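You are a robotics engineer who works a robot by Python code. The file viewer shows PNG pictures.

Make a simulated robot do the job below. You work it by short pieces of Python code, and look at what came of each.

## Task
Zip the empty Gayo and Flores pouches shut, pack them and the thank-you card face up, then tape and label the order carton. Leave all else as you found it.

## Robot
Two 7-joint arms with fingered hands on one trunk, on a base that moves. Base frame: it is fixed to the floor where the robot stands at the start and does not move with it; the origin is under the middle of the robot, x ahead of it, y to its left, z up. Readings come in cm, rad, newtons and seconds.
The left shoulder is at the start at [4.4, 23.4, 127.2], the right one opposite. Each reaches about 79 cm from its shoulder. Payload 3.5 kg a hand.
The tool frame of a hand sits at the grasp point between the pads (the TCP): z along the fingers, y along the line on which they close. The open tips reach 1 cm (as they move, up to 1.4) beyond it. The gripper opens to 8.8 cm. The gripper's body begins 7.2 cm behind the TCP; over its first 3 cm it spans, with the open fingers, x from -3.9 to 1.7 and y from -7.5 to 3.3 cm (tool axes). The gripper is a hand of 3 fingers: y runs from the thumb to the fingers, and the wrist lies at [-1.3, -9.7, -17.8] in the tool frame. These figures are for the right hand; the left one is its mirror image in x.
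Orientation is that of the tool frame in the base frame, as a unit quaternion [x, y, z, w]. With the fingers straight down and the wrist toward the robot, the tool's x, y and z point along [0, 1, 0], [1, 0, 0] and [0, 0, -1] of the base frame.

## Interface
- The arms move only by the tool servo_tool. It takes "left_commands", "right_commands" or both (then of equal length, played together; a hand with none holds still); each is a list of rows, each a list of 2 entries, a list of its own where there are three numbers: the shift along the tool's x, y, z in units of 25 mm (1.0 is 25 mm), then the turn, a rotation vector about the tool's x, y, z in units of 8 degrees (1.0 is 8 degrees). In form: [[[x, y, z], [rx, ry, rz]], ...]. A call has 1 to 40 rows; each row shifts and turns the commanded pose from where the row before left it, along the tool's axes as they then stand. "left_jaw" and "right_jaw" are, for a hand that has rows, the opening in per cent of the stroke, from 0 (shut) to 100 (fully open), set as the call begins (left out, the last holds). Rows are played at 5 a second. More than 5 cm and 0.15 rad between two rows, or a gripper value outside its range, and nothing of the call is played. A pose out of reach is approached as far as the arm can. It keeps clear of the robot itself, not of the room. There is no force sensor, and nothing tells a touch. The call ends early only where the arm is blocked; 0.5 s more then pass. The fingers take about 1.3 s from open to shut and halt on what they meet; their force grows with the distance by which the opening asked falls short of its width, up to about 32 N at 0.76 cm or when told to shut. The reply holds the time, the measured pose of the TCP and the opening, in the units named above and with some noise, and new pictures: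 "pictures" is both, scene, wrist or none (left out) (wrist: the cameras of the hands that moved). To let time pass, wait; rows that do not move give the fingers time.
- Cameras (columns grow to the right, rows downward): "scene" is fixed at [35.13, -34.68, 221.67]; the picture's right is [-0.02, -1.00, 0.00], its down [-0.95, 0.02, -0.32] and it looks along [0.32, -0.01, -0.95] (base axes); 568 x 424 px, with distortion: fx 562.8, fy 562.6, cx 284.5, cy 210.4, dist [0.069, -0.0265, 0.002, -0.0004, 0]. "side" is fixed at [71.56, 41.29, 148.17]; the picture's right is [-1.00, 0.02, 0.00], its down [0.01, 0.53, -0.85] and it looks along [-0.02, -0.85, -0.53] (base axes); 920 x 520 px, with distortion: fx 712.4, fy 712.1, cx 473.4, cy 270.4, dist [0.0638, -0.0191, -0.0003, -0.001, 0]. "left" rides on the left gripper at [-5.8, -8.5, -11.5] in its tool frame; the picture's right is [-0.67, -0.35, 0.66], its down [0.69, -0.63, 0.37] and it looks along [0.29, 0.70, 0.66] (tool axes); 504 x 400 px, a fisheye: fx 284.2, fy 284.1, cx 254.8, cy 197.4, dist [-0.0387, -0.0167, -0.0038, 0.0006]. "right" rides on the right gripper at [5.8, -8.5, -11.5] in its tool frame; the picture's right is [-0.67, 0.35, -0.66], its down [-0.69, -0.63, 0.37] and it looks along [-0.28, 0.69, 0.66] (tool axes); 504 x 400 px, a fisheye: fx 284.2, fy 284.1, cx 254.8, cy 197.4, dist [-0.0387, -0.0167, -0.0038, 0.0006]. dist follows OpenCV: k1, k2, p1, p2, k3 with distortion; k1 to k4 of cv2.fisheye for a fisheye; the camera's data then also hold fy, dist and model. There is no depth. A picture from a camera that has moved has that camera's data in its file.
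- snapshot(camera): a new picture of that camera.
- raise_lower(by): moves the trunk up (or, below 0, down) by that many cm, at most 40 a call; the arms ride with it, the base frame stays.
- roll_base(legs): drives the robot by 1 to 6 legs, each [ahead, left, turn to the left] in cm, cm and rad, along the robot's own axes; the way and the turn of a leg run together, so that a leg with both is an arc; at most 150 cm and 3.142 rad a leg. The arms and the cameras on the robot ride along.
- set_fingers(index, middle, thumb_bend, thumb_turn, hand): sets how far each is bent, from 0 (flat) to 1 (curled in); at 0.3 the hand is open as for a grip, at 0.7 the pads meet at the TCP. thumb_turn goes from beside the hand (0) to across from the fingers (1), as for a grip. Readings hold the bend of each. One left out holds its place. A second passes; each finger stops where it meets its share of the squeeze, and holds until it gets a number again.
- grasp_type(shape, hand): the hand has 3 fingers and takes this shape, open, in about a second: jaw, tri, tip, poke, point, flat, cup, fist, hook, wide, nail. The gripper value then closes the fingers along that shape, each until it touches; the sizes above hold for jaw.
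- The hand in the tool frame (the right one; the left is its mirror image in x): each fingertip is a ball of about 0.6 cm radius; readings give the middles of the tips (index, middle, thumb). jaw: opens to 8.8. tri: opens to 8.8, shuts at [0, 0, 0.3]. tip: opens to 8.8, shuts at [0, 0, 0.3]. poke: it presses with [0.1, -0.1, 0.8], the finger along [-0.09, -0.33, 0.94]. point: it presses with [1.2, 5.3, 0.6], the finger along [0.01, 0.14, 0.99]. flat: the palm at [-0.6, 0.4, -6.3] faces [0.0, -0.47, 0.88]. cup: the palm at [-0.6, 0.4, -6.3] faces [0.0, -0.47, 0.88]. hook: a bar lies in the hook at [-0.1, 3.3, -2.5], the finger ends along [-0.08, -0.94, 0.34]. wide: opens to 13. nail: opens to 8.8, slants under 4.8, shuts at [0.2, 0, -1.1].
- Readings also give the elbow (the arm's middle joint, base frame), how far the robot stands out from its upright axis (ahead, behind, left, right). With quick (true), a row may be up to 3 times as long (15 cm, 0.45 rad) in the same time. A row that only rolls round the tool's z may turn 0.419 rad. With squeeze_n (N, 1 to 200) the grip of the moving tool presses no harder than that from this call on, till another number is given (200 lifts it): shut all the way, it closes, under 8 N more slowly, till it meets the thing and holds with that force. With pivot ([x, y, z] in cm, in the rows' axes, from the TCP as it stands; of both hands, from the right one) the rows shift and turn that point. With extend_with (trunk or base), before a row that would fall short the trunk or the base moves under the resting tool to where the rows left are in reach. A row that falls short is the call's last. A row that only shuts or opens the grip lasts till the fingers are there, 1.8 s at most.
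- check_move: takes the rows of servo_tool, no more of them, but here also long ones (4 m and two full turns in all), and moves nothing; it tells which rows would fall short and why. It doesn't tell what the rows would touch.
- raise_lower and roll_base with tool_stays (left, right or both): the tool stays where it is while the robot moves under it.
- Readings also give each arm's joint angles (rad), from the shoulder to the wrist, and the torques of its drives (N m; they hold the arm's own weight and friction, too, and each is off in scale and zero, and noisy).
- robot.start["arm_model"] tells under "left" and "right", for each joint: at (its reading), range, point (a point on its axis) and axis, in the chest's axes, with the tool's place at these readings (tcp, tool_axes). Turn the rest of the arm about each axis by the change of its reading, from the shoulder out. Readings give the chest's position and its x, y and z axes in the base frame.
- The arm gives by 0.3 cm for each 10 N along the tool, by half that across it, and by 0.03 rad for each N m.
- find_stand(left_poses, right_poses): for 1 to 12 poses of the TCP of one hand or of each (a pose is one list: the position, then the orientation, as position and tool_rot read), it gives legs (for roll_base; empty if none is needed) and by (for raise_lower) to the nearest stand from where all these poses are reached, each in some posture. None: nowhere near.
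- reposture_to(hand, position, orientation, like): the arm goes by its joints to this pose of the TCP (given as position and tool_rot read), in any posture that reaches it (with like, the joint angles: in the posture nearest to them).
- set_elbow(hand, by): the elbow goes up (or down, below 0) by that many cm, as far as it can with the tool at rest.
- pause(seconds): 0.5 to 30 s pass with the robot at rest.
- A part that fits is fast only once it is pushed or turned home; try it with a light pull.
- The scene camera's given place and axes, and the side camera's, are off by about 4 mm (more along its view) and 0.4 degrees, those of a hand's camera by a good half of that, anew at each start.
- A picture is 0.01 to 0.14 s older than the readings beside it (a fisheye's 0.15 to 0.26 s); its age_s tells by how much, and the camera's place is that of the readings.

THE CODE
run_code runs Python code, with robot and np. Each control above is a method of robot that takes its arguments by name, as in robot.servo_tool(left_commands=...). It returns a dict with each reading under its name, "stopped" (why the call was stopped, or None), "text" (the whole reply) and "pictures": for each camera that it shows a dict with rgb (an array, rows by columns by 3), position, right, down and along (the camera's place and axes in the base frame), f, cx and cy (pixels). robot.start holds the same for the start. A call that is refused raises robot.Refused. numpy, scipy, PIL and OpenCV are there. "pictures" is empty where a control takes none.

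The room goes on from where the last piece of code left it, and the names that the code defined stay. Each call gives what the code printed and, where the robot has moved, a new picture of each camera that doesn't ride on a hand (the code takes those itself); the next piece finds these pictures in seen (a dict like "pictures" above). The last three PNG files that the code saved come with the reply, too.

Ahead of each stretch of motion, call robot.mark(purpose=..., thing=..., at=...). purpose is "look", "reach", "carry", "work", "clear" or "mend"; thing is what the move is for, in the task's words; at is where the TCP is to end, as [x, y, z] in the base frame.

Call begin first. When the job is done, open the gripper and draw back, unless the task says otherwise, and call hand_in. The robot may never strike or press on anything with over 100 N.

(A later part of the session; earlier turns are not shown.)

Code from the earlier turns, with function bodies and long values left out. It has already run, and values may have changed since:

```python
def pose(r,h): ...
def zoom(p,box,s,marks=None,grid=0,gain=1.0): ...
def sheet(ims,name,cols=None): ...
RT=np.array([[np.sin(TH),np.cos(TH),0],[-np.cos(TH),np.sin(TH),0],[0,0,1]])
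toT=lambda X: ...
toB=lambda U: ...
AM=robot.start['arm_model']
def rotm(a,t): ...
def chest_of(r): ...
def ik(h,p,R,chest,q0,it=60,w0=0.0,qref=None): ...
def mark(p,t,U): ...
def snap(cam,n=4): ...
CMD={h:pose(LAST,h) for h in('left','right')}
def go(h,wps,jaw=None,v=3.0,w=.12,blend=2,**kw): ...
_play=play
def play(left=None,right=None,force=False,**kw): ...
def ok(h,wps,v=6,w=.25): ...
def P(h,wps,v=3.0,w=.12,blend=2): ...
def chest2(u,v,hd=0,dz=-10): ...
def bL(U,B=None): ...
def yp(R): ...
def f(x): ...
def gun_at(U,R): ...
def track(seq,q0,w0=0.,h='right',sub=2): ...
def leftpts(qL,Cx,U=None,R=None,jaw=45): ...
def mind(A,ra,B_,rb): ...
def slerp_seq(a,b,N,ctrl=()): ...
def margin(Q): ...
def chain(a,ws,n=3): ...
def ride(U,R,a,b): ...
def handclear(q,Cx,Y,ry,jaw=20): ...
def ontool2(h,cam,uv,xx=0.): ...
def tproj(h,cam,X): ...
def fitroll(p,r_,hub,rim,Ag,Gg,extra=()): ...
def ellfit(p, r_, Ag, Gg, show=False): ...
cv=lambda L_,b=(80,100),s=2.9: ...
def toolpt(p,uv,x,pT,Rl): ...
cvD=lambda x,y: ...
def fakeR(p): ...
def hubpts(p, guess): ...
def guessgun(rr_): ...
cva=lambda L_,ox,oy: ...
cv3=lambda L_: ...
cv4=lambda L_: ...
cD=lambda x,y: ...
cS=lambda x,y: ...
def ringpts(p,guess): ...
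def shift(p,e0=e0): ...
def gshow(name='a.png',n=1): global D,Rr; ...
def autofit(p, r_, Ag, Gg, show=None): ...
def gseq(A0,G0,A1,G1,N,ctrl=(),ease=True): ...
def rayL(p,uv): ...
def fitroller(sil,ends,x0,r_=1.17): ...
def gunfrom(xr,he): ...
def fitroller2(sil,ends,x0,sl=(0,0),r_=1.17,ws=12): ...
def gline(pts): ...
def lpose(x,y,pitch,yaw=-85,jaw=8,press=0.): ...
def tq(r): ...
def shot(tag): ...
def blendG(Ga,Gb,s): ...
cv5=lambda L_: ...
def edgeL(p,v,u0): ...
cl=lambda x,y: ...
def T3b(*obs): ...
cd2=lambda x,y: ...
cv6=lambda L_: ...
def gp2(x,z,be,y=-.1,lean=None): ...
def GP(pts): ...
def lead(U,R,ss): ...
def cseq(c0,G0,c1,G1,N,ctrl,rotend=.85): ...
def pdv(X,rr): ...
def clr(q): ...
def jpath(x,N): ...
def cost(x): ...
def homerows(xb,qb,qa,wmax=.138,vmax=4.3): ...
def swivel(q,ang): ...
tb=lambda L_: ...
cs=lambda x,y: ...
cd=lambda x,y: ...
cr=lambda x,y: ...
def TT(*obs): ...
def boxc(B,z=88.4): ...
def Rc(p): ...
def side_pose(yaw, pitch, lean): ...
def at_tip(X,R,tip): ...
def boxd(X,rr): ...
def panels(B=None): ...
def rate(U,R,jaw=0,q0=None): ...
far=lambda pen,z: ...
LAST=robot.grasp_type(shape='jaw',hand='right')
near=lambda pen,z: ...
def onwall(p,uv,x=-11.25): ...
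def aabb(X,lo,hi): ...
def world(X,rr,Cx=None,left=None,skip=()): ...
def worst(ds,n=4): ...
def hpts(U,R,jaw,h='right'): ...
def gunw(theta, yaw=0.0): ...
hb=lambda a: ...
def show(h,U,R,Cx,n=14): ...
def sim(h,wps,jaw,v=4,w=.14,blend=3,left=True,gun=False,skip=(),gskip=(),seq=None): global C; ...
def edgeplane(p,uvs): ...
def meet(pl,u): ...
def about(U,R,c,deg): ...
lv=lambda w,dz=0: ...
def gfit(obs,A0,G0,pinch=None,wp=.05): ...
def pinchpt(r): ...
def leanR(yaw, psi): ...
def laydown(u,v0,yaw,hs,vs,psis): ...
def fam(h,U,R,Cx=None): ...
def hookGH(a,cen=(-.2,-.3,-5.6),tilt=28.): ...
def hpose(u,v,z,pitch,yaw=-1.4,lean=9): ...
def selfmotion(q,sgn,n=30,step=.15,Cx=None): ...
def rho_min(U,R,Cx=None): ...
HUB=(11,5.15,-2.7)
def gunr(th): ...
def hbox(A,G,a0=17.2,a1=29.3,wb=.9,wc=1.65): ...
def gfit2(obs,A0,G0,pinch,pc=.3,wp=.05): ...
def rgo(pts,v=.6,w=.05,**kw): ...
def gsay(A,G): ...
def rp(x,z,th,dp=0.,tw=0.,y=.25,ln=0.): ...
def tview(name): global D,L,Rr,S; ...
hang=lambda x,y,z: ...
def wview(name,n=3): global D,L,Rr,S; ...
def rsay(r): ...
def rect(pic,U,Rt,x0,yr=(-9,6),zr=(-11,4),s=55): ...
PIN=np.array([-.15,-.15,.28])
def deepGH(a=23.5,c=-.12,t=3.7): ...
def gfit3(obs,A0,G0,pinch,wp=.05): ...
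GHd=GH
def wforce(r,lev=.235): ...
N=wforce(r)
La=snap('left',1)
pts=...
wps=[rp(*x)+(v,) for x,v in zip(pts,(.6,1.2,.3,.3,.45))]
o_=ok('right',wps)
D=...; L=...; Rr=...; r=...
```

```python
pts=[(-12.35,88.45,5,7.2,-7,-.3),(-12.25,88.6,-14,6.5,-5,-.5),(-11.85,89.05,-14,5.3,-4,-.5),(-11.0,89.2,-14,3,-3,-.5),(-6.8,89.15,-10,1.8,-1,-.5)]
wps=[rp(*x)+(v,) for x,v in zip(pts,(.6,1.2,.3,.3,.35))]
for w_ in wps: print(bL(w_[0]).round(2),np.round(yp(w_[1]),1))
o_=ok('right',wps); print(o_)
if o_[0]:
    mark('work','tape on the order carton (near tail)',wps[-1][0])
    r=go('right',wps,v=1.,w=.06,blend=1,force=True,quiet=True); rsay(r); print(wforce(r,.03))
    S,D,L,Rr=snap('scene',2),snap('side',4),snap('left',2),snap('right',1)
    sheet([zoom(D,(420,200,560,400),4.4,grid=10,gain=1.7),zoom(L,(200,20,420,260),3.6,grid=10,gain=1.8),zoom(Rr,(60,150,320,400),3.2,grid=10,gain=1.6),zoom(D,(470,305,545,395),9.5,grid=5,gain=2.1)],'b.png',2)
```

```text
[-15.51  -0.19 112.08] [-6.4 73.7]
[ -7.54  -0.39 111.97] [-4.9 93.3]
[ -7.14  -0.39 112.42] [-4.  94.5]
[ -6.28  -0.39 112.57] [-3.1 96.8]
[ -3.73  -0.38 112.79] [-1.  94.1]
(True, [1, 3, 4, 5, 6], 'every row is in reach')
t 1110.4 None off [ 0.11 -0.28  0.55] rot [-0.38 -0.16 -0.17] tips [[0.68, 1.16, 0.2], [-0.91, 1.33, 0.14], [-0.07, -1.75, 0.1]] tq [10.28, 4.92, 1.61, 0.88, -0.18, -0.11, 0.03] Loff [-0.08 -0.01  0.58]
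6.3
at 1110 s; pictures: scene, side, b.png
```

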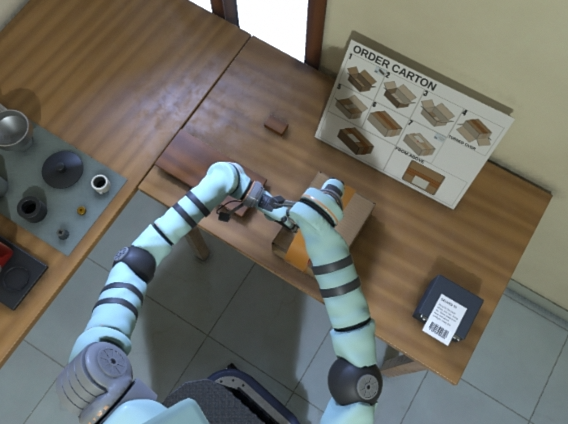

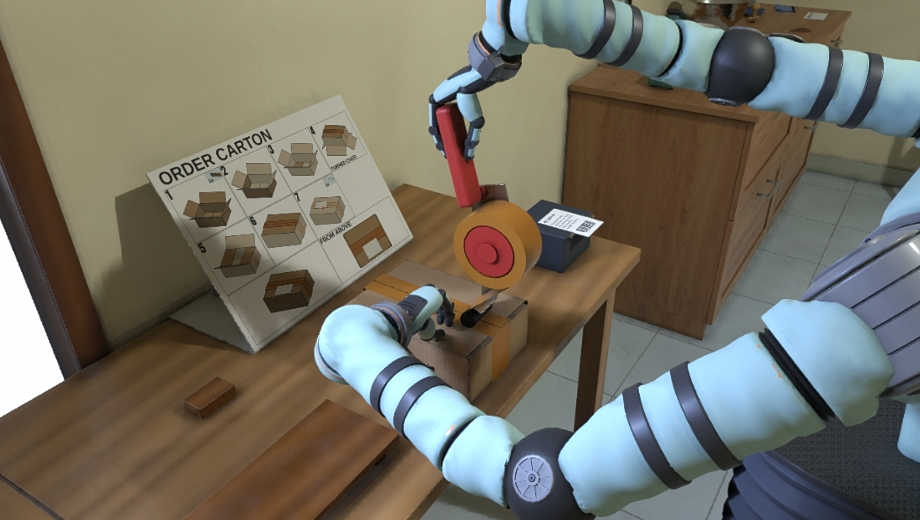

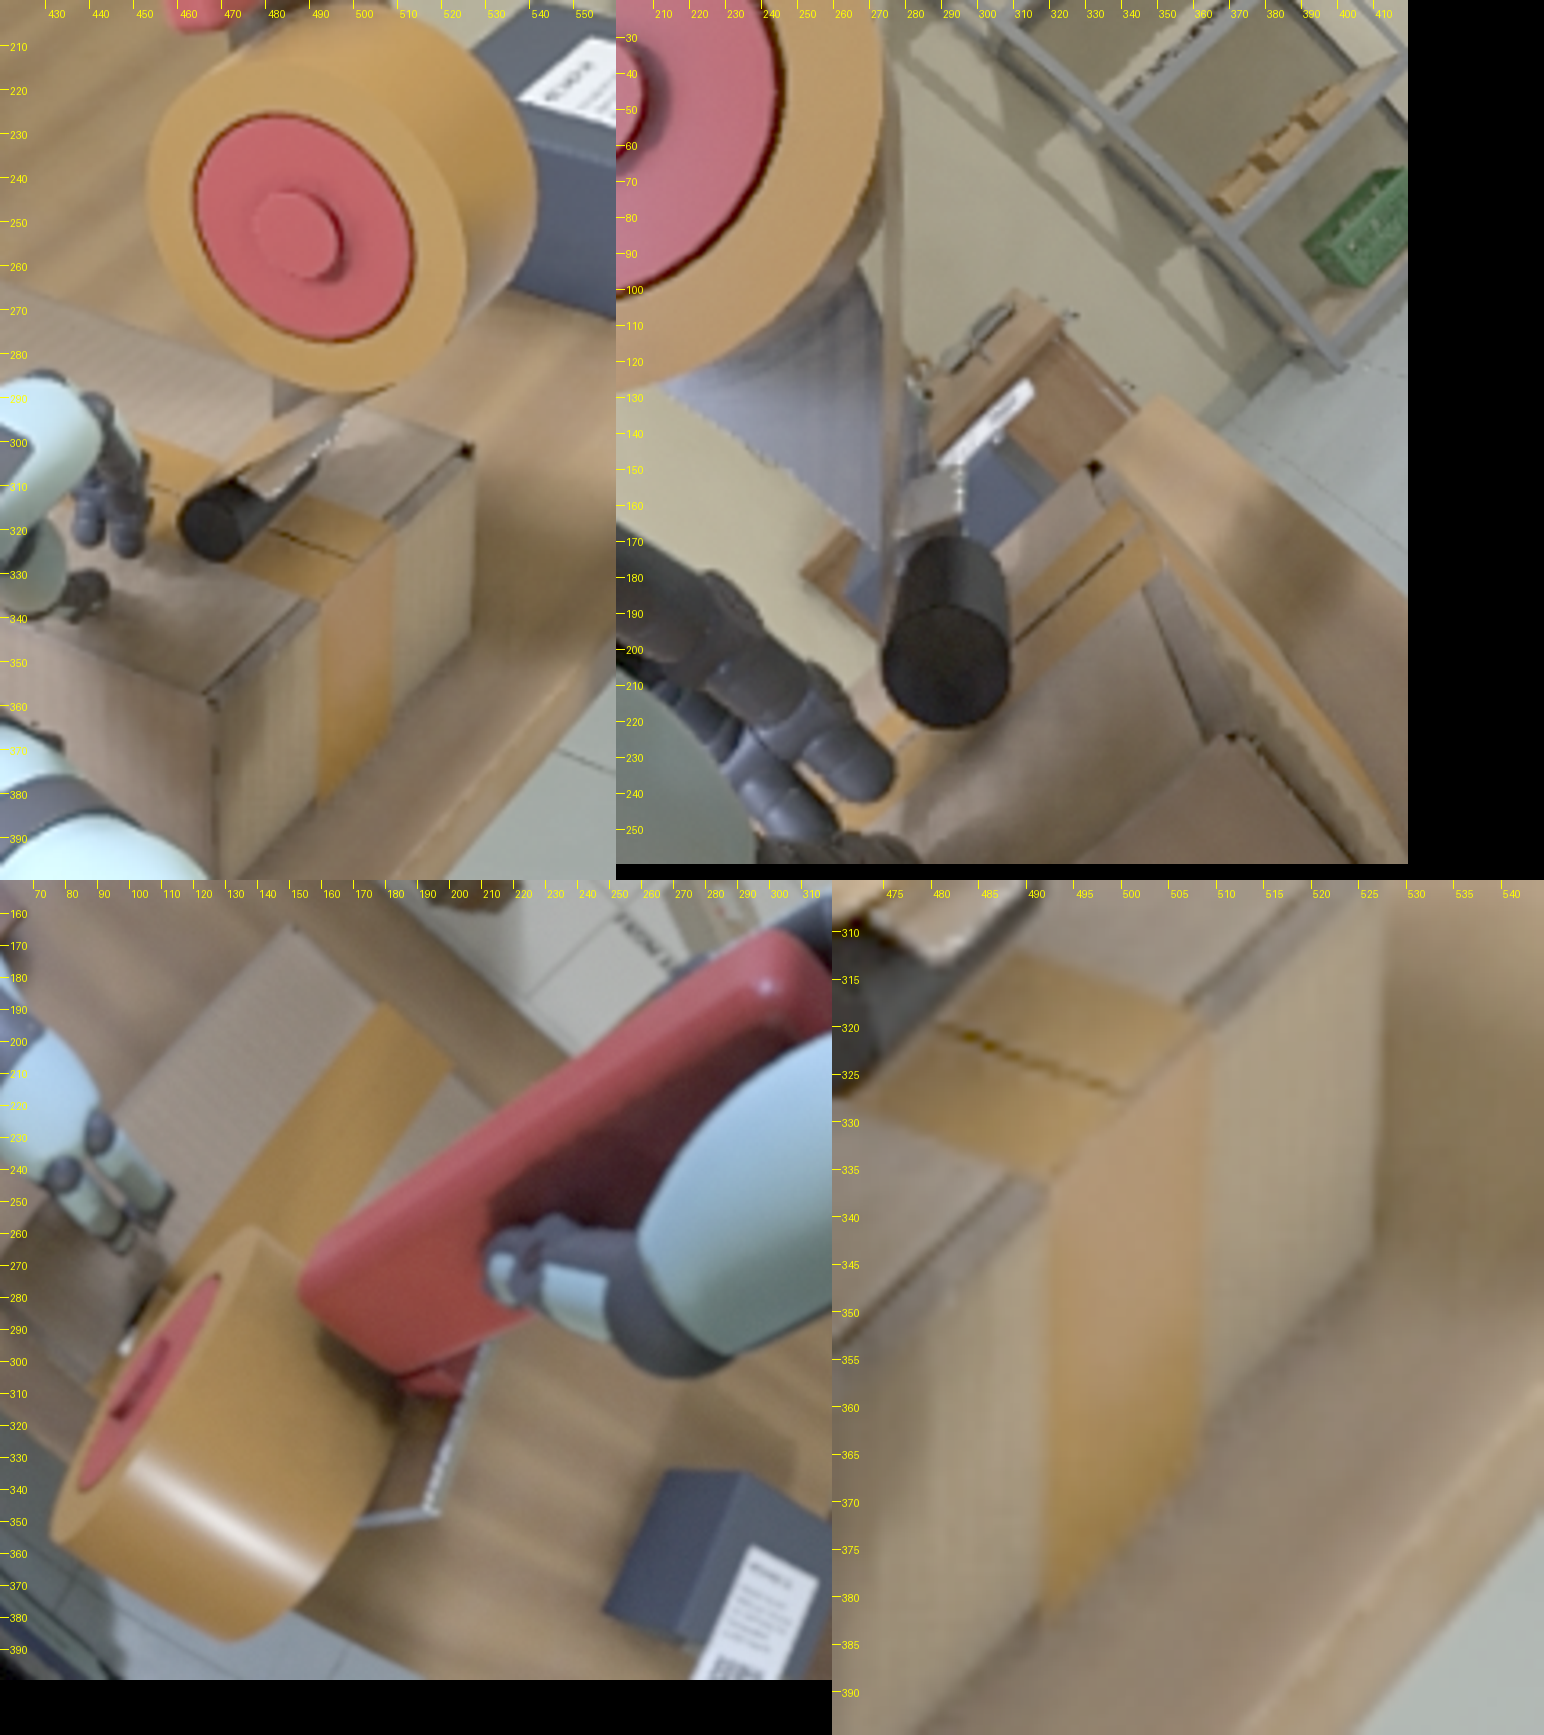

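```python
pts=[(-6.8,89.35,-5,1,-1,-.6),(-6.8,89.45,15,.5,0,-.7),(-6.8,89.4,30,0,0,-.7),(-6.8,89.5,38,-1.5,0,-.7)]
wps=[rp(*x) for x in pts]
for w_ in wps: print(bL(w_[0]).round(2),np.round(yp(w_[1]),1))
o_=ok('right',wps); print(o_)
seq=[(toT(p),R) for p,R in P('right',wps,v=1.5,w=.07,blend=1)]
w,Q=track(seq,np.array(LAST['right_joint angles'])); print(len(seq),w,margin(Q),Q[:,1].max().round(2),Q[-1].round(2))
if o_[0]:
    mark('work','tape (cut it on the blade)',wps[-1][0])
    r=go('right',wps,v=1.5,w=.07,blend=1,force=True,quiet=True); rsay(r)
    S,D,L,Rr=snap('scene',1),snap('side',3),snap('left',2),snap('right',1)
    sheet([zoom(D,(420,200,620,400),4.4,grid=10,gain=1.7),zoom(L,(200,20,420,260),3.6,grid=10,gain=1.8),zoom(Rr,(60,150,320,400),3.2,grid=10,gain=1.6),zoom(L,(240,150,330,250),8,grid=5,gain=2.1)],'c.png',2)
```

```text
[ -5.79  -0.48 113.17] [-0.9 89.9]
[-14.    -0.58 112.17] [ 0.6 70.4]
[-19.63  -0.58 109.49] [ 0.9 55.9]
[-22.3   -0.58 107.61] [ 1.  49.4]
(True, [1, 3, 5, 6], 'every row is in reach')
15 1.014617461513348e-05 [1.11 0.45 1.29 0.4  1.39 0.09 0.24] 0.28 [ 1.48  0.18 -1.27  2.11  1.2  -2.78  2.76]
t 1113.8 None off [ 0.05 -0.27 -0.02] rot [ 0.19  0.02 -0.41] tips [[0.48, 1.01, 0.24], [-1.05, 1.14, 0.17], [-0.07, -1.71, 0.24]] tq [11.28, 1.22, 6.12, 1.15, -0.93, -0.82, 0.06] Loff [-0.08  0.02  0.58]
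at 1114 s; pictures: scene, side, c.png
```

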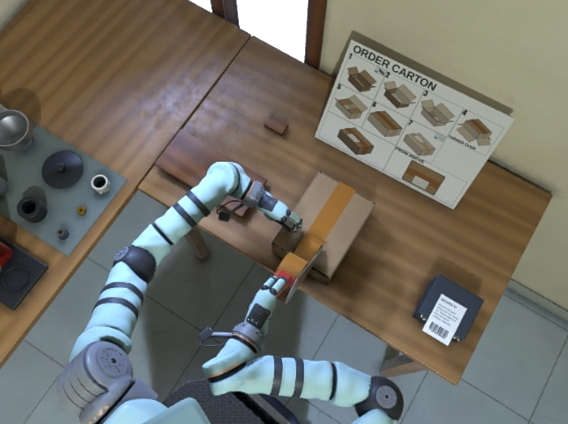

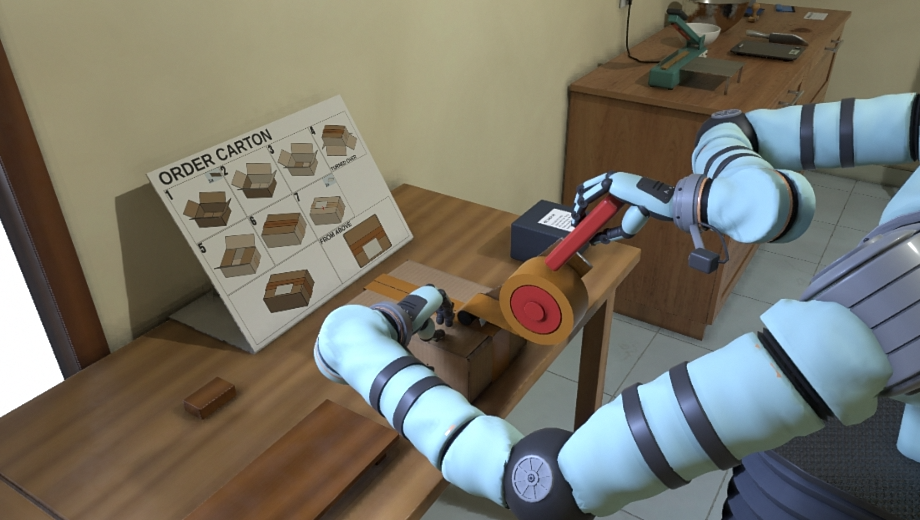

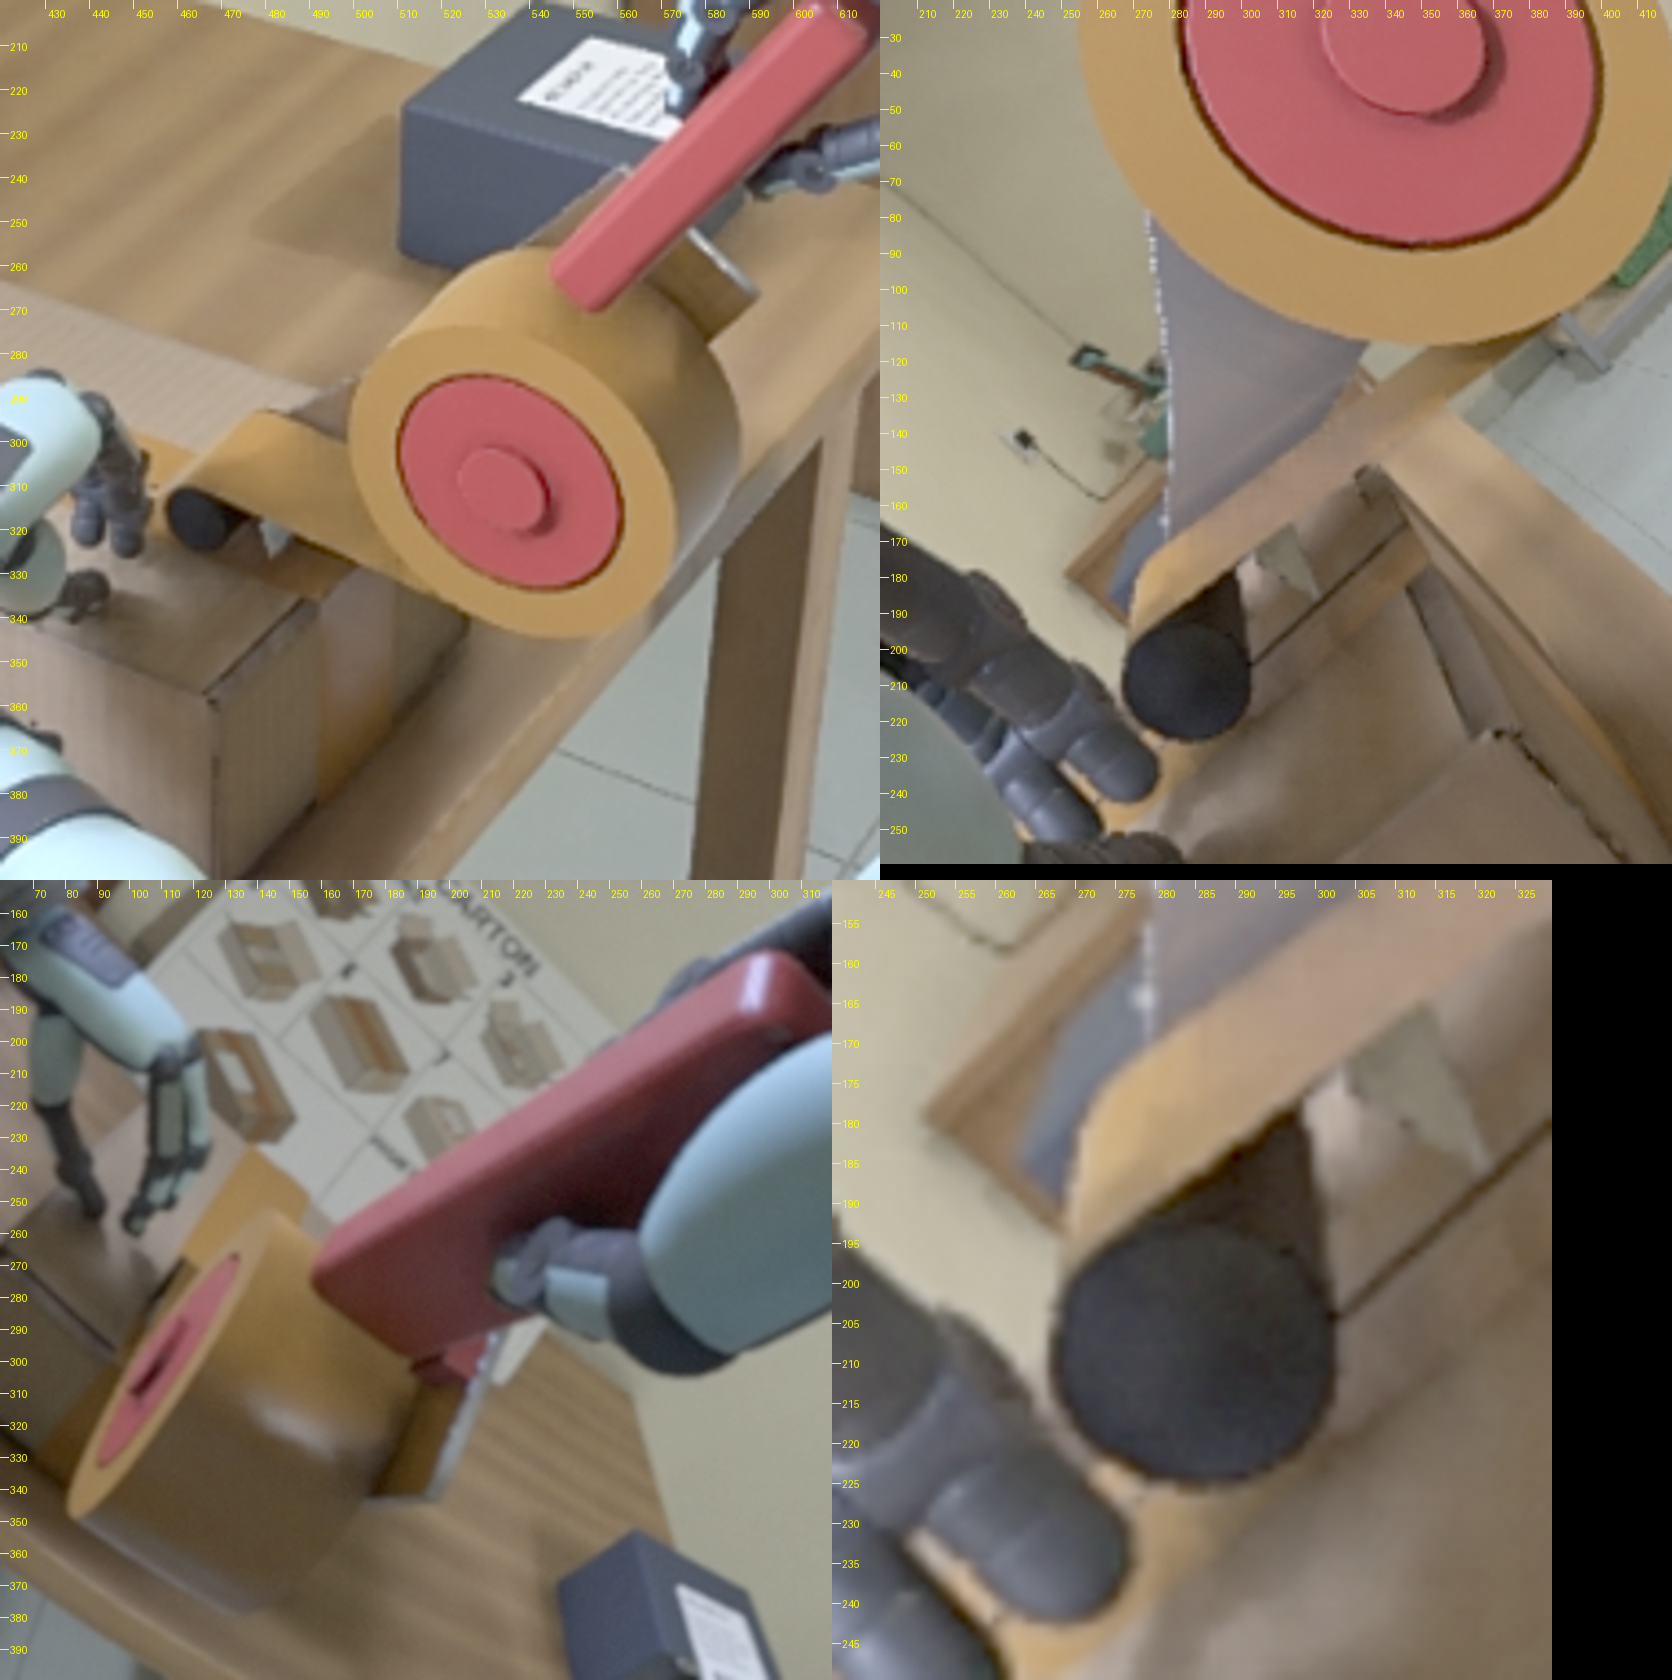

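```python
PP=pinchpt(LAST); p,R=pose(LAST,'right'); Am,Gm=gun_at(toT(p),R)
A,G,res=gfit2([(D,(464.7,317.7),'rt'),(D,(533.8,311),HUB),(D,(592.5,267),'pc2'),(L,(285,208.8),'rt',.5),(L,(345,30),HUB,.3)],Am,Gm,PP,pc=.1)
gsay(A,G); gsay(Am,Gm); print(res)
X,e=TT((D,(481.7,326)),(L,(320.7,186))); print('blade corner',bL(X).round(2),e,'in gun',((X-A)@G).round(2))
print(LAST['right_joint angles'],AM['right']['range'])
qR=np.array(LAST['right_joint angles']); C=chest_of(LAST)
for q,e,el in selfmotion(qR,1,24)[::3]: print('+',q.round(2),round(e,2),el.round(0))
for q,e,el in selfmotion(qR,-1,24)[::3]: print('-',q.round(2),round(e,2),el.round(0))
for th in (43,48,53):
    print(th,ok('right',[rp(-6.8,89.6,th,-1.5,0,-.7)])[2][:200])
```

```text
roller [-6.58 -0.14 89.78] ends [-6.72  2.35 89.73] [-6.44 -2.64 89.83] lean back 39.6 twist 3.3 tilt 1.1 pinch [23.69  1.29  0.1 ]
roller [-7.48 -0.86 89.14] ends [-7.47  1.64 89.14] [-7.5  -3.36 89.14] lean back 36.7 twist -0.4 tilt -0.0 pinch [23.56  1.37  0.06]
[-0.4 -0.5  1.2 -0.4 -0.5  0.8  0.1  0.2  0.6 -0.3  0.8  0. ]
blade corner [-9.44  2.07 89.16] [0.3, 0.7] in gun [ 1.3   2.47 -2.39]
[1.45, 0.159, -1.257, 2.105, 1.19, -2.813, 2.749] [[-1.15192, 2.96706], [-0.40143, 2.56563], [-2.56563, 2.56563], [0.03491, 2.51327], [-2.86234, 2.86234], [-2.86234, 2.86234], [-3.00197, 3.00197]]
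+ [ 1.39  0.14 -1.22  2.1   1.1  -2.79  2.65] 0.0 [ 76. -17. 109.]
+ [ 1.24  0.07 -1.14  2.1   0.84 -2.68  2.36] 0.0 [ 76. -19. 104.]
+ [ 1.1   0.   -1.07  2.1   0.57 -2.53  2.07] 0.0 [ 74. -21. 101.]
+ [ 0.96 -0.08 -1.01  2.09  0.31 -2.37  1.79] 0.0 [ 73. -24.  97.]
+ [ 0.81 -0.18 -0.96  2.08  0.07 -2.18  1.52] 0.0 [ 71. -27.  95.]
+ [ 0.65 -0.29 -0.92  2.08 -0.16 -1.98  1.26] 0.0 [ 68. -32.  93.]
+ [ 0.52 -0.37 -0.9   2.07 -0.31 -1.83  1.09] 0.02 [ 66. -35.  92.]
+ [ 0.52 -0.37 -0.9   2.07 -0.31 -1.83  1.09] 0.02 [ 66. -35.  92.]
- [ 1.52  0.18 -1.3   2.11  1.27 -2.82  2.84] 0.0 [ 77. -16. 113.]
- [ 1.66  0.22 -1.38  2.11  1.38 -2.77  2.97] 0.0 [ 76. -15. 117.]
- [ 1.66  0.22 -1.38  2.11  1.38 -2.77  2.97] 0.0 [ 76. -15. 117.]
- [ 1.66  0.22 -1.38  2.11  1.38 -2.77  2.97] 0.0 [ 76. -15. 117.]
- [ 1.66  0.22 -1.38  2.11  1.38 -2.77  2.97] 0.0 [ 76. -15. 117.]
- [ 1.66  0.22 -1.38  2.11  1.38 -2.77  2.97] 0.0 [ 76. -15. 117.]
- [ 1.66  0.22 -1.38  2.11  1.38 -2.77  2.97] 0.0 [ 76. -15. 117.]
- [ 1.66  0.22 -1.38  2.11  1.38 -2.77  2.97] 0.0 [ 76. -15. 117.]
43 every row is in reach
48 every row is in reach
53 every row is in reach
at 1114 s; pictures: scene, side
```

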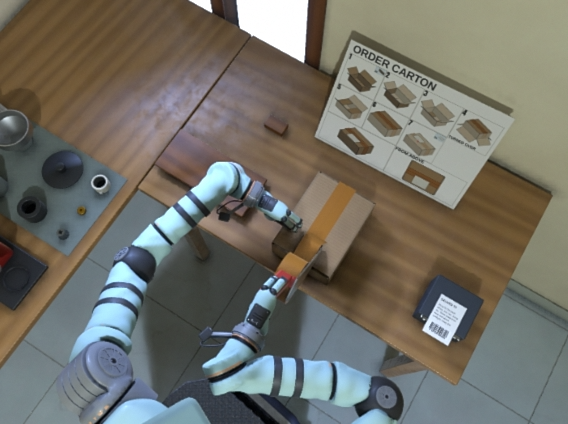

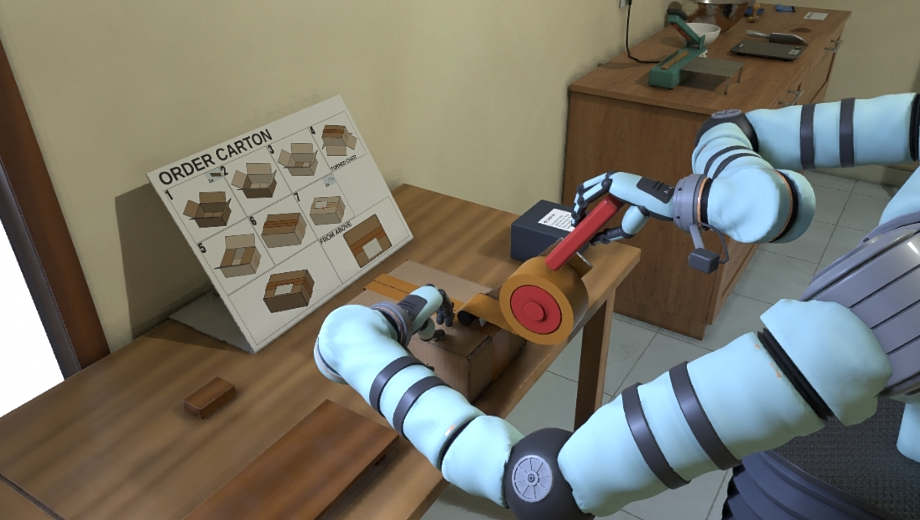

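```python
pts=[(-6.6,89.65,47,-2.5,-1.5,-.7),(-6.5,89.75,57,-5,-2.5,-.7)]
wps=[rp(*x) for x in pts]
for w_ in wps: print(bL(w_[0]).round(2),np.round(yp(w_[1]),1))
ps=P('right',wps,v=1.3,w=.06,blend=1); t=_play(right=ps,check=True); print(t[:300])
if 'every row' in t:
    mark('work','tape (cut it on the blade)',wps[-1][0])
    r=play(right=ps,force=True,quiet=True); rsay(r); print(r['right_joint angles'])
    S,D,L,Rr=snap('scene',1),snap('side',3),snap('left',2),snap('right',1)
    sheet([zoom(D,(420,200,680,400),3.6,grid=10,gain=1.7),zoom(L,(200,20,420,260),3.6,grid=10,gain=1.8),zoom(D,(445,290,515,350),12,grid=5,gain=2.),zoom(L,(240,150,340,250),8,grid=5,gain=2.1)],'a.png',2)
```

```text
[-24.73  -0.59 105.11] [ 0.  41.3]
[-27.03  -0.59 101.84] [-0.3 33.8]
every row is in reach
right fingertips at the last pose, as now bent (base frame): [[53.6, -31.4, 102.5], [52.7, -32.6, 102.6], [52.1, -30.9, 100.2]]
t 1115.6 None off [ 0.09 -0.12  0.04] rot [ 0.13 -0.23 -0.22] tips [[0.48, 1.01, 0.24], [-1.05, 1.14, 0.17], [-0.07, -1.71, 0.24]] tq [9.22, -0.64, 5.31, 3.02, -0.57, -0.48, 0.05] Loff [-0.09 -0.01  0.58]
[1.121, 0.056, -1.518, 2.08, 0.49, -2.812, 2.623]
at 1116 s; pictures: scene, side, a.png
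```

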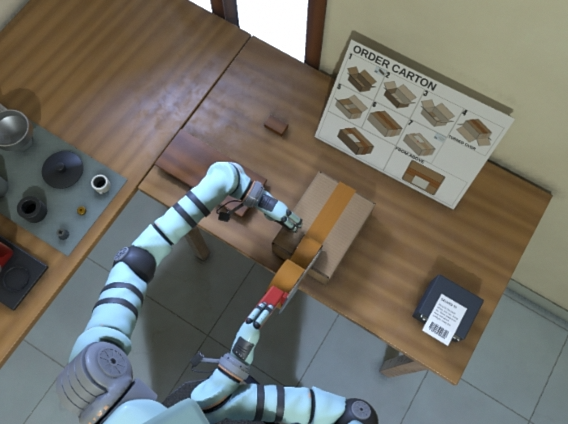

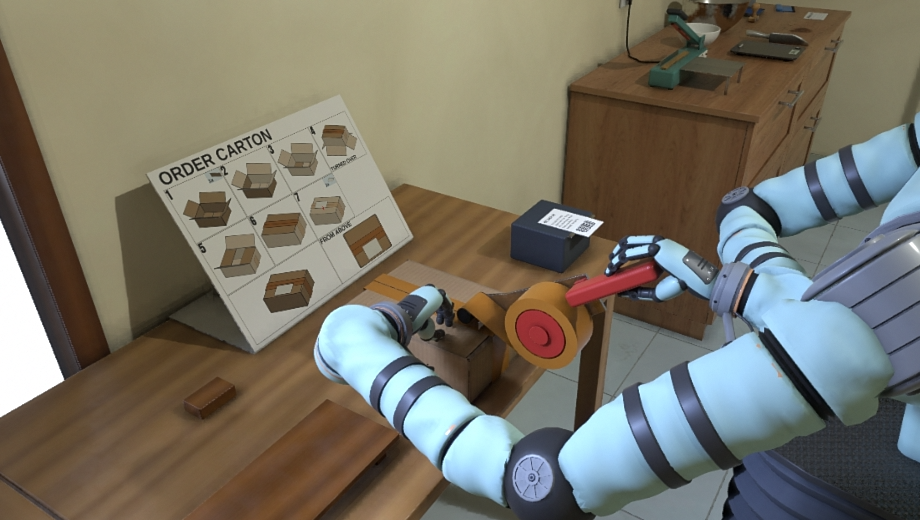

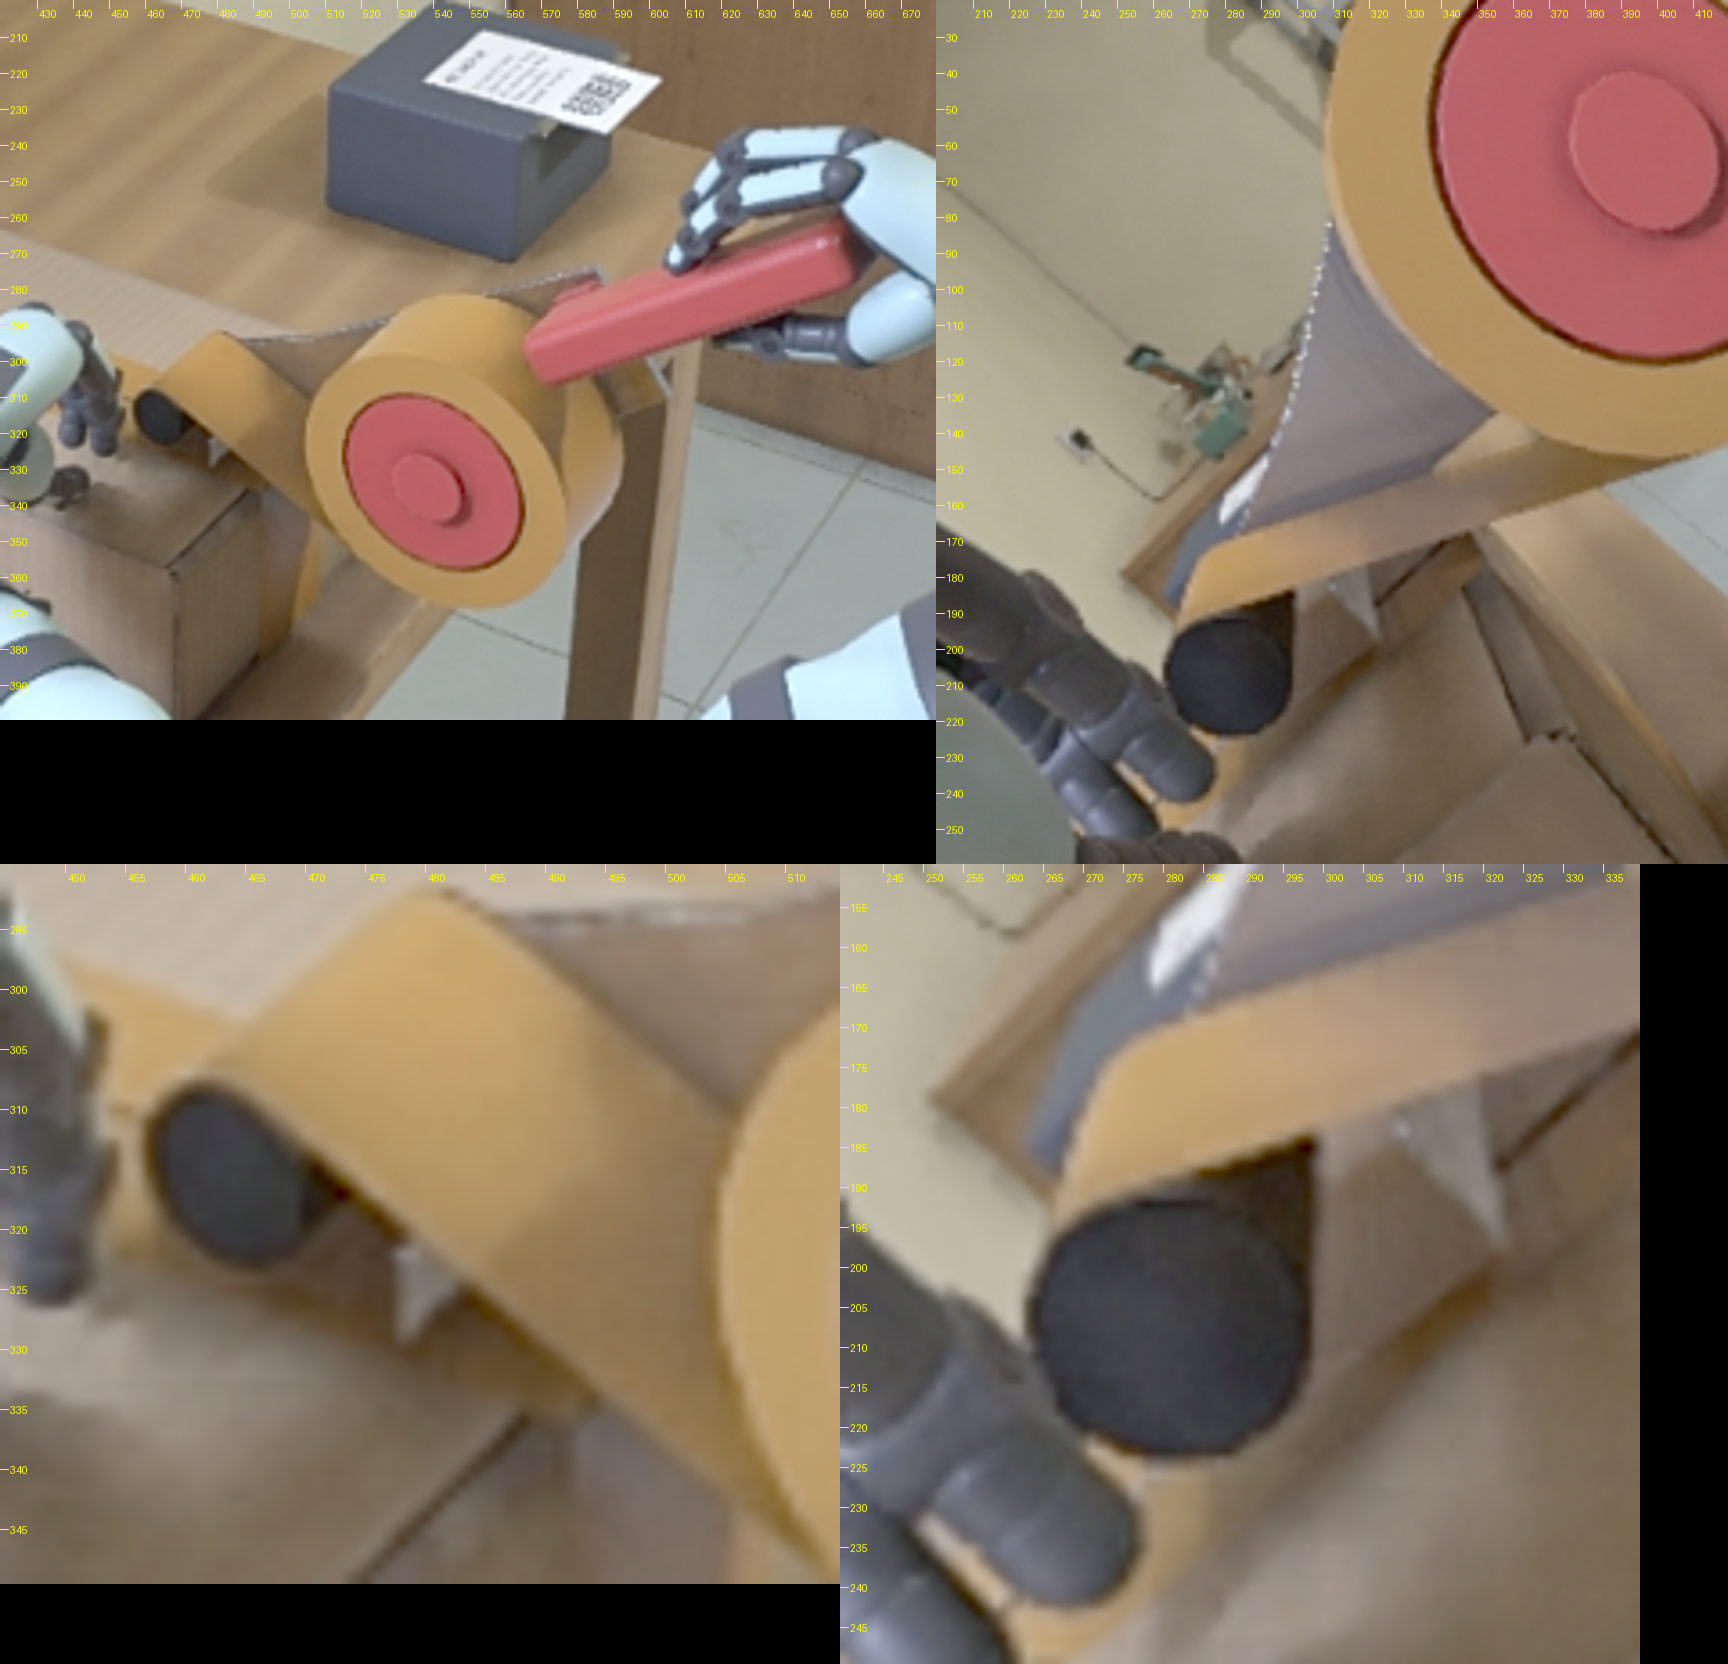

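```python
def layG(al,th=0.):
    t=np.radians(al); a=np.array([0,np.sin(t),np.cos(t)]); b=np.array([1.,0,0]); G=np.c_[a,b,np.cross(a,b)]
    return rotm(G[:,2],np.radians(th))@G      # th>0: handle leans toward +b
PG=np.array([23.65,1.25,.05])
def laypose(al,pv,psi,nu=81.1,th=0.,dz=0.,yaw=90,pitch=90):
    G=layG(al,th); pts=np.array([[-1.2,0,2.5],[-.75,0,2.85]]); k=np.argmin((pts@G.T)[:,2])
    A=np.array([nu,pv,79.85+dz])-G@pts[k]; A[0]=nu
    R=rotm(RT@[0,1,0],np.radians(90-pitch))@leanR(yaw,psi); return A+G@PG-(RT.T@R)@PIN,R,A,G
GH=GHd
wA=[rp(-6.4,91.3,53,-1,-1.5,-.9)+(1.0,),rp(-5,93.,30,0,0,-7),hpose(67,13,114.5,78,32,0),hpose(67.5,14.5,108,80,46,0)]
print([np.round(yp(w_[1]),1) for w_ in wA],gun_at(*wA[-1])[0].round(1))
seq=sim('right',wA,12,v=2.4,w=.11,blend=3,gun=True); print(ok('right',wA))
e,Q=track(seq,np.array(LAST['right_joint angles']),w0=.05); print(Q[::3].round(2)); qA=Q[-1]
ql=np.array(LAST['left_joint angles']); q=qA; UL,RL=toT(CMD['left'][0])+[0,0,3],CMD['left'][1]
for s in np.linspace(0,1,5):
    Cx=chest2(54.48+(60-54.48)*s,-48.56+(-36.5+48.56)*s,-8.4+37.4*s,-8)
    ql,el,_=ik('left',toB(UL),RL,Cx,ql,it=20,w0=.05); q,e,_=ik('right',toB(wA[-1][0]),wA[-1][1],Cx,q,it=20,w0=.05); print(round(el,2),ql.round(2),round(e,2),q.round(2))
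qB=q; qlB=ql
for dz in (-8,-13,-19):
    C=chest2(60,-36.5,29,dz); q,e,_=ik('right',toB(wA[-1][0]),wA[-1][1],C,qB,it=30,w0=.05)
    W=[wA[-1],hpose(72,22,107,82,70,0),laypose(0,26,90,th=6,dz=1,pitch=84)[:2],laypose(25,26,80,th=4,pitch=87)[:2],laypose(55,26,70)[:2],laypose(75,23.5,65)[:2],laypose(90,21.9,62)[:2]]
    sq=[]; 
    for a_,b_ in zip(W[:-1],W[1:]): sq+=slerp_seq(a_,b_,4)
    w,Q=track(sq,q,w0=.05); print('dz',dz,round(w,2),margin(Q),'q2max',Q[:,1].max().round(2)); print(Q[::4].round(2))
C=chest_of(LAST)
```

```text
[array([ 0.1, 33.8]), array([ 0.9, 55.9]), array([32., 78.]), array([46., 80.])] [65.6 17.6 84.4]
rows 23 err 0.00 margin [1.67 0.28 1.05 0.32 1.35 0.05 0.38] end q [ 1.29  0.36 -0.27  1.14  1.51 -1.66  0.15] max dq 0.22
 hand [('chest', (2.8, 15, 0)), ('left', (10.2, 17, 3)), ('box', (19.8, 2, 0)), ('disp', (21.9, 2, 22))]
 arm [('left', (12.8, 8, 3)), ('label', (23.0, 0, 13)), ('table', (23.5, 0, 0))]
 gun [('box', (-1.2, 0, 0)), ('left', (2.4, 0, 2)), ('table', (3.3, 0, 22)), ('disp', (5.7, 16, 22))]
(True, [1, 4, 8, 10], 'every row is in reach')
[[ 1.12  0.06 -1.52  2.08  0.49 -2.81  2.62]
 [ 0.95  0.05 -1.39  2.1   0.03 -2.4   2.11]
 [ 0.86  0.01 -1.15  2.17 -0.   -2.21  1.75]
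 [ 0.88 -0.1  -0.75  2.18  0.27 -2.22  1.42]
 [ 1.   -0.05 -0.42  2.08  0.65 -2.22  1.23]
 [ 1.13  0.19 -0.28  1.85  1.04 -2.03  1.04]
 [ 1.27  0.35 -0.25  1.48  1.32 -1.83  0.67]
 [ 1.29  0.36 -0.25  1.21  1.47 -1.7   0.26]]
0.0 [ 0.71  0.66 -0.19  1.2   2.35 -1.53 -0.86] 0.0 [ 1.3   0.36 -0.28  1.15  1.51 -1.66  0.16]
0.0 [ 0.81  0.52 -0.25  1.15  2.31 -1.61 -0.84] 0.0 [ 1.08  0.59 -0.24  1.56  1.59 -1.77  0.44]
0.0 [ 0.9   0.38 -0.3   1.07  2.29 -1.69 -0.83] 0.0 [ 0.88  0.82 -0.15  1.87  1.66 -1.8   0.67]
0.0 [ 0.98  0.24 -0.34  0.98  2.29 -1.77 -0.84] 0.0 [ 0.63  1.04  0.02  2.13  1.72 -1.77  0.84]
0.0 [ 1.06  0.11 -0.37  0.86  2.3  -1.86 -0.87] 0.0 [ 0.27  1.2   0.34  2.35  1.77 -1.72  0.98]
dz -8 5.12 [1.38 1.15 1.58 0.16 0.21 0.78 1.25] q2max 1.34
[[ 0.24  1.25  0.33  2.35  1.76 -1.66  0.96]
 [ 0.34  1.22  0.3   1.83  2.15 -1.69  0.15]
 [ 0.25  1.34  0.36  1.39  2.66 -2.09 -0.37]
 [ 0.73  1.2   0.13  0.96  2.29 -2.08 -0.67]
 [ 1.09  0.98  0.26  0.36  1.6  -1.79 -1.31]
 [ 1.    0.83  0.78  0.36  1.1  -1.63 -1.57]
 [ 0.93  0.75  0.99  0.36  0.92 -1.5  -1.76]]
dz -13 2.01 [1.4  1.12 1.64 0.04 0.07 0.71 1.21] q2max 1.45
[[ 0.29  1.4   0.47  2.33  1.95 -1.68  1.03]
 [ 0.39  1.34  0.37  1.84  2.29 -1.74  0.23]
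 [ 0.25  1.45  0.45  1.39  2.79 -2.15 -0.27]
 [ 0.78  1.32  0.11  1.    2.43 -2.14 -0.56]
 [ 1.37  1.08  0.01  0.11  1.72 -1.8  -1.38]
 [ 1.22  0.99  0.6   0.12  1.19 -1.61 -1.61]
 [ 1.12  0.92  0.93  0.12  0.92 -1.47 -1.79]]
dz -19 5.25 [1.41 1.   1.92 0.25 0.03 0.58 1.57] q2max 1.57
[[ 0.33  1.56  0.65  2.26  2.17 -1.73  1.07]
 [ 0.44  1.5   0.45  1.79  2.46 -1.78  0.29]
 [ 0.26  1.57  0.57  1.34  2.83 -2.28 -0.13]
 [ 0.92  1.44  0.06  0.99  2.6  -2.25 -0.43]
 [ 1.3   1.18  0.01  0.46  1.94 -2.   -1.04]
 [ 1.16  1.09  0.12  0.43  1.8  -1.77 -1.31]
 [ 0.99  1.01  0.24  0.52  1.73 -1.63 -1.43]]
at 1116 s; pictures: scene, side
```

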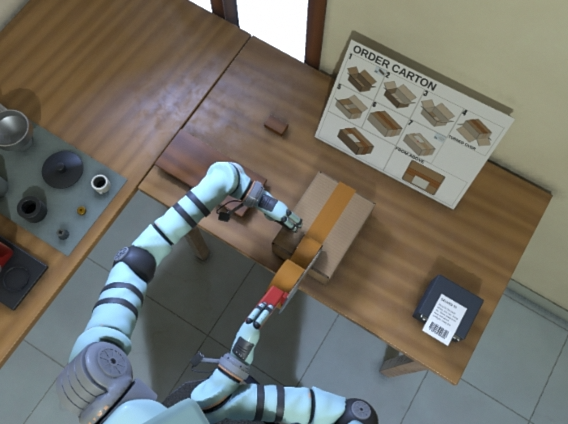

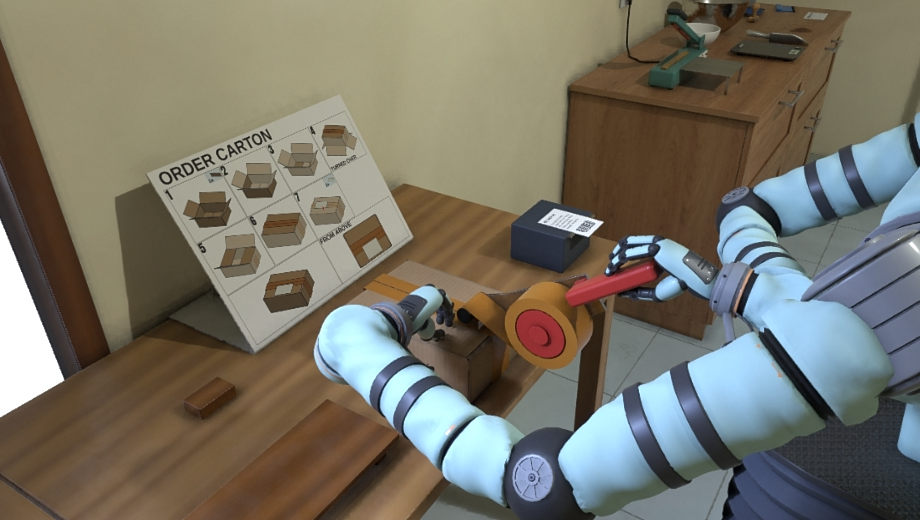

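```python
def laypath(y0=84,ps=(88,72,56,55,58)):
    return [hpose(73,22,107,82,66,0),laypose(0,26,ps[0],th=6,dz=1,pitch=84,yaw=y0)[:2],laypose(25,25.7,ps[1],th=4,pitch=87,yaw=88)[:2],laypose(55,25,ps[2])[:2],laypose(75,23,ps[3])[:2],laypose(90,21.9,ps[4])[:2]]
for st in [(60,-36.5,29,-13),(60,-36.5,29,-16),(60,-34.5,29,-8),(60,-34.5,29,-13),(60,-34.5,35,-13),(60,-34.5,22,-13),(60,-33,22,-13),(60,-31,15,-13)]:
    C=chest2(*st); W0=hpose(68.5,16.5,108,80,46,0); q,e0,_=ik('right',toB(W0[0]),W0[1],C,qB,it=40,w0=.05)
    W=[W0]+laypath(); sq=[]
    for a_,b_ in zip(W[:-1],W[1:]): sq+=slerp_seq(a_,b_,4)
    w,Q=track(sq,q,w0=.05); ql_,el,_=ik('left',toB(UL),RL,C,qlB,it=40,w0=.05)
    print(st,'err',round(e0,2),round(w,2),margin(Q),'q2max',Q[:,1].max().round(2),'q4',Q[::4,3].round(2),'left',round(el,2),ql_[3].round(2))
C=chest_of(LAST); print(ok('right',wA[:3]+[W0]))
for U,R in laypath(): X,hr=hpts(U,R,20); print(U.round(1),worst([world(X,hr)],3))
```

```text
(60, -36.5, 29, -13) err 0.0 0.92 [1.33 1.16 2.01 0.23 0.19 0.8  1.24] q2max 1.41 q4 [2.26 1.86 1.47 1.22 0.96 0.67 0.39] left 0.0 1.1
(60, -36.5, 29, -16) err 0.0 0.0 [1.33 1.09 1.94 0.28 0.11 0.75 1.42] q2max 1.48 q4 [2.23 1.85 1.45 1.22 1.01 0.79 0.49] left 0.0 1.21
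(60, -34.5, 29, -8) err 0.0 1.34 [1.22 1.26 2.03 0.08 0.31 0.89 1.04] q2max 1.3 q4 [2.35 1.94 1.56 1.31 1.   0.65 0.12] left 0.0 1.03
(60, -34.5, 29, -13) err 0.0 0.0 [1.21 1.16 1.9  0.19 0.18 0.82 1.43] q2max 1.41 q4 [2.33 1.94 1.56 1.33 1.11 0.88 0.6 ] left 0.0 1.24
(60, -34.5, 35, -13) err 0.0 0.0 [0.92 1.2  1.6  0.14 0.15 0.78 1.49] q2max 1.36 q4 [2.37 1.98 1.59 1.37 1.17 0.97 0.74] left 0.0 1.05
(60, -34.5, 22, -13) err 0.0 0.27 [1.61 1.16 2.29 0.21 0.22 0.85 1.23] q2max 1.4 q4 [2.27 1.88 1.52 1.26 1.   0.72 0.24] left 0.0 1.42
(60, -33, 22, -13) err 0.0 0.0 [1.52 1.14 2.22 0.19 0.21 0.87 1.43] q2max 1.42 q4 [2.32 1.94 1.58 1.35 1.11 0.88 0.58] left 0.0 1.5
(60, -31, 15, -13) err 0.0 0.0 [1.79 1.09 2.41 0.19 0.24 0.92 1.44] q2max 1.36 q4 [2.32 1.95 1.61 1.37 1.12 0.88 0.59] left 0.0 1.73
(True, [1, 4, 8, 10], 'every row is in reach')
[ 73.  22. 107.] [('disp', (19.0, 2, 0)), ('label', (20.4, 2, 0)), ('box', (23.0, 0, 0))]
[ 84.7  23.4 105.7] [('disp', (17.7, 2, 0)), ('label', (18.9, 2, 0)), ('table', (24.8, 2, 0))]
[ 83.9  33.7 103.5] [('sign', (16.7, 1, 0)), ('disp', (20.5, 0, 0)), ('wall', (21.6, 6, 0))]
[82.2 43.1 96.3] [('sign', (6.4, 6, 0)), ('wall', (12.3, 1, 0)), ('table', (15.3, 0, 0))]
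[82.2 45.6 89. ] [('sign', (3.2, 7, 0)), ('table', (8.0, 0, 0)), ('wall', (9.9, 1, 0))]
[82.2 46.  82.8] [('table', (1.8, 0, 0)), ('sign', (3.4, 4, 0)), ('wall', (9.4, 1, 0))]
at 1116 s; pictures: scene, side
```

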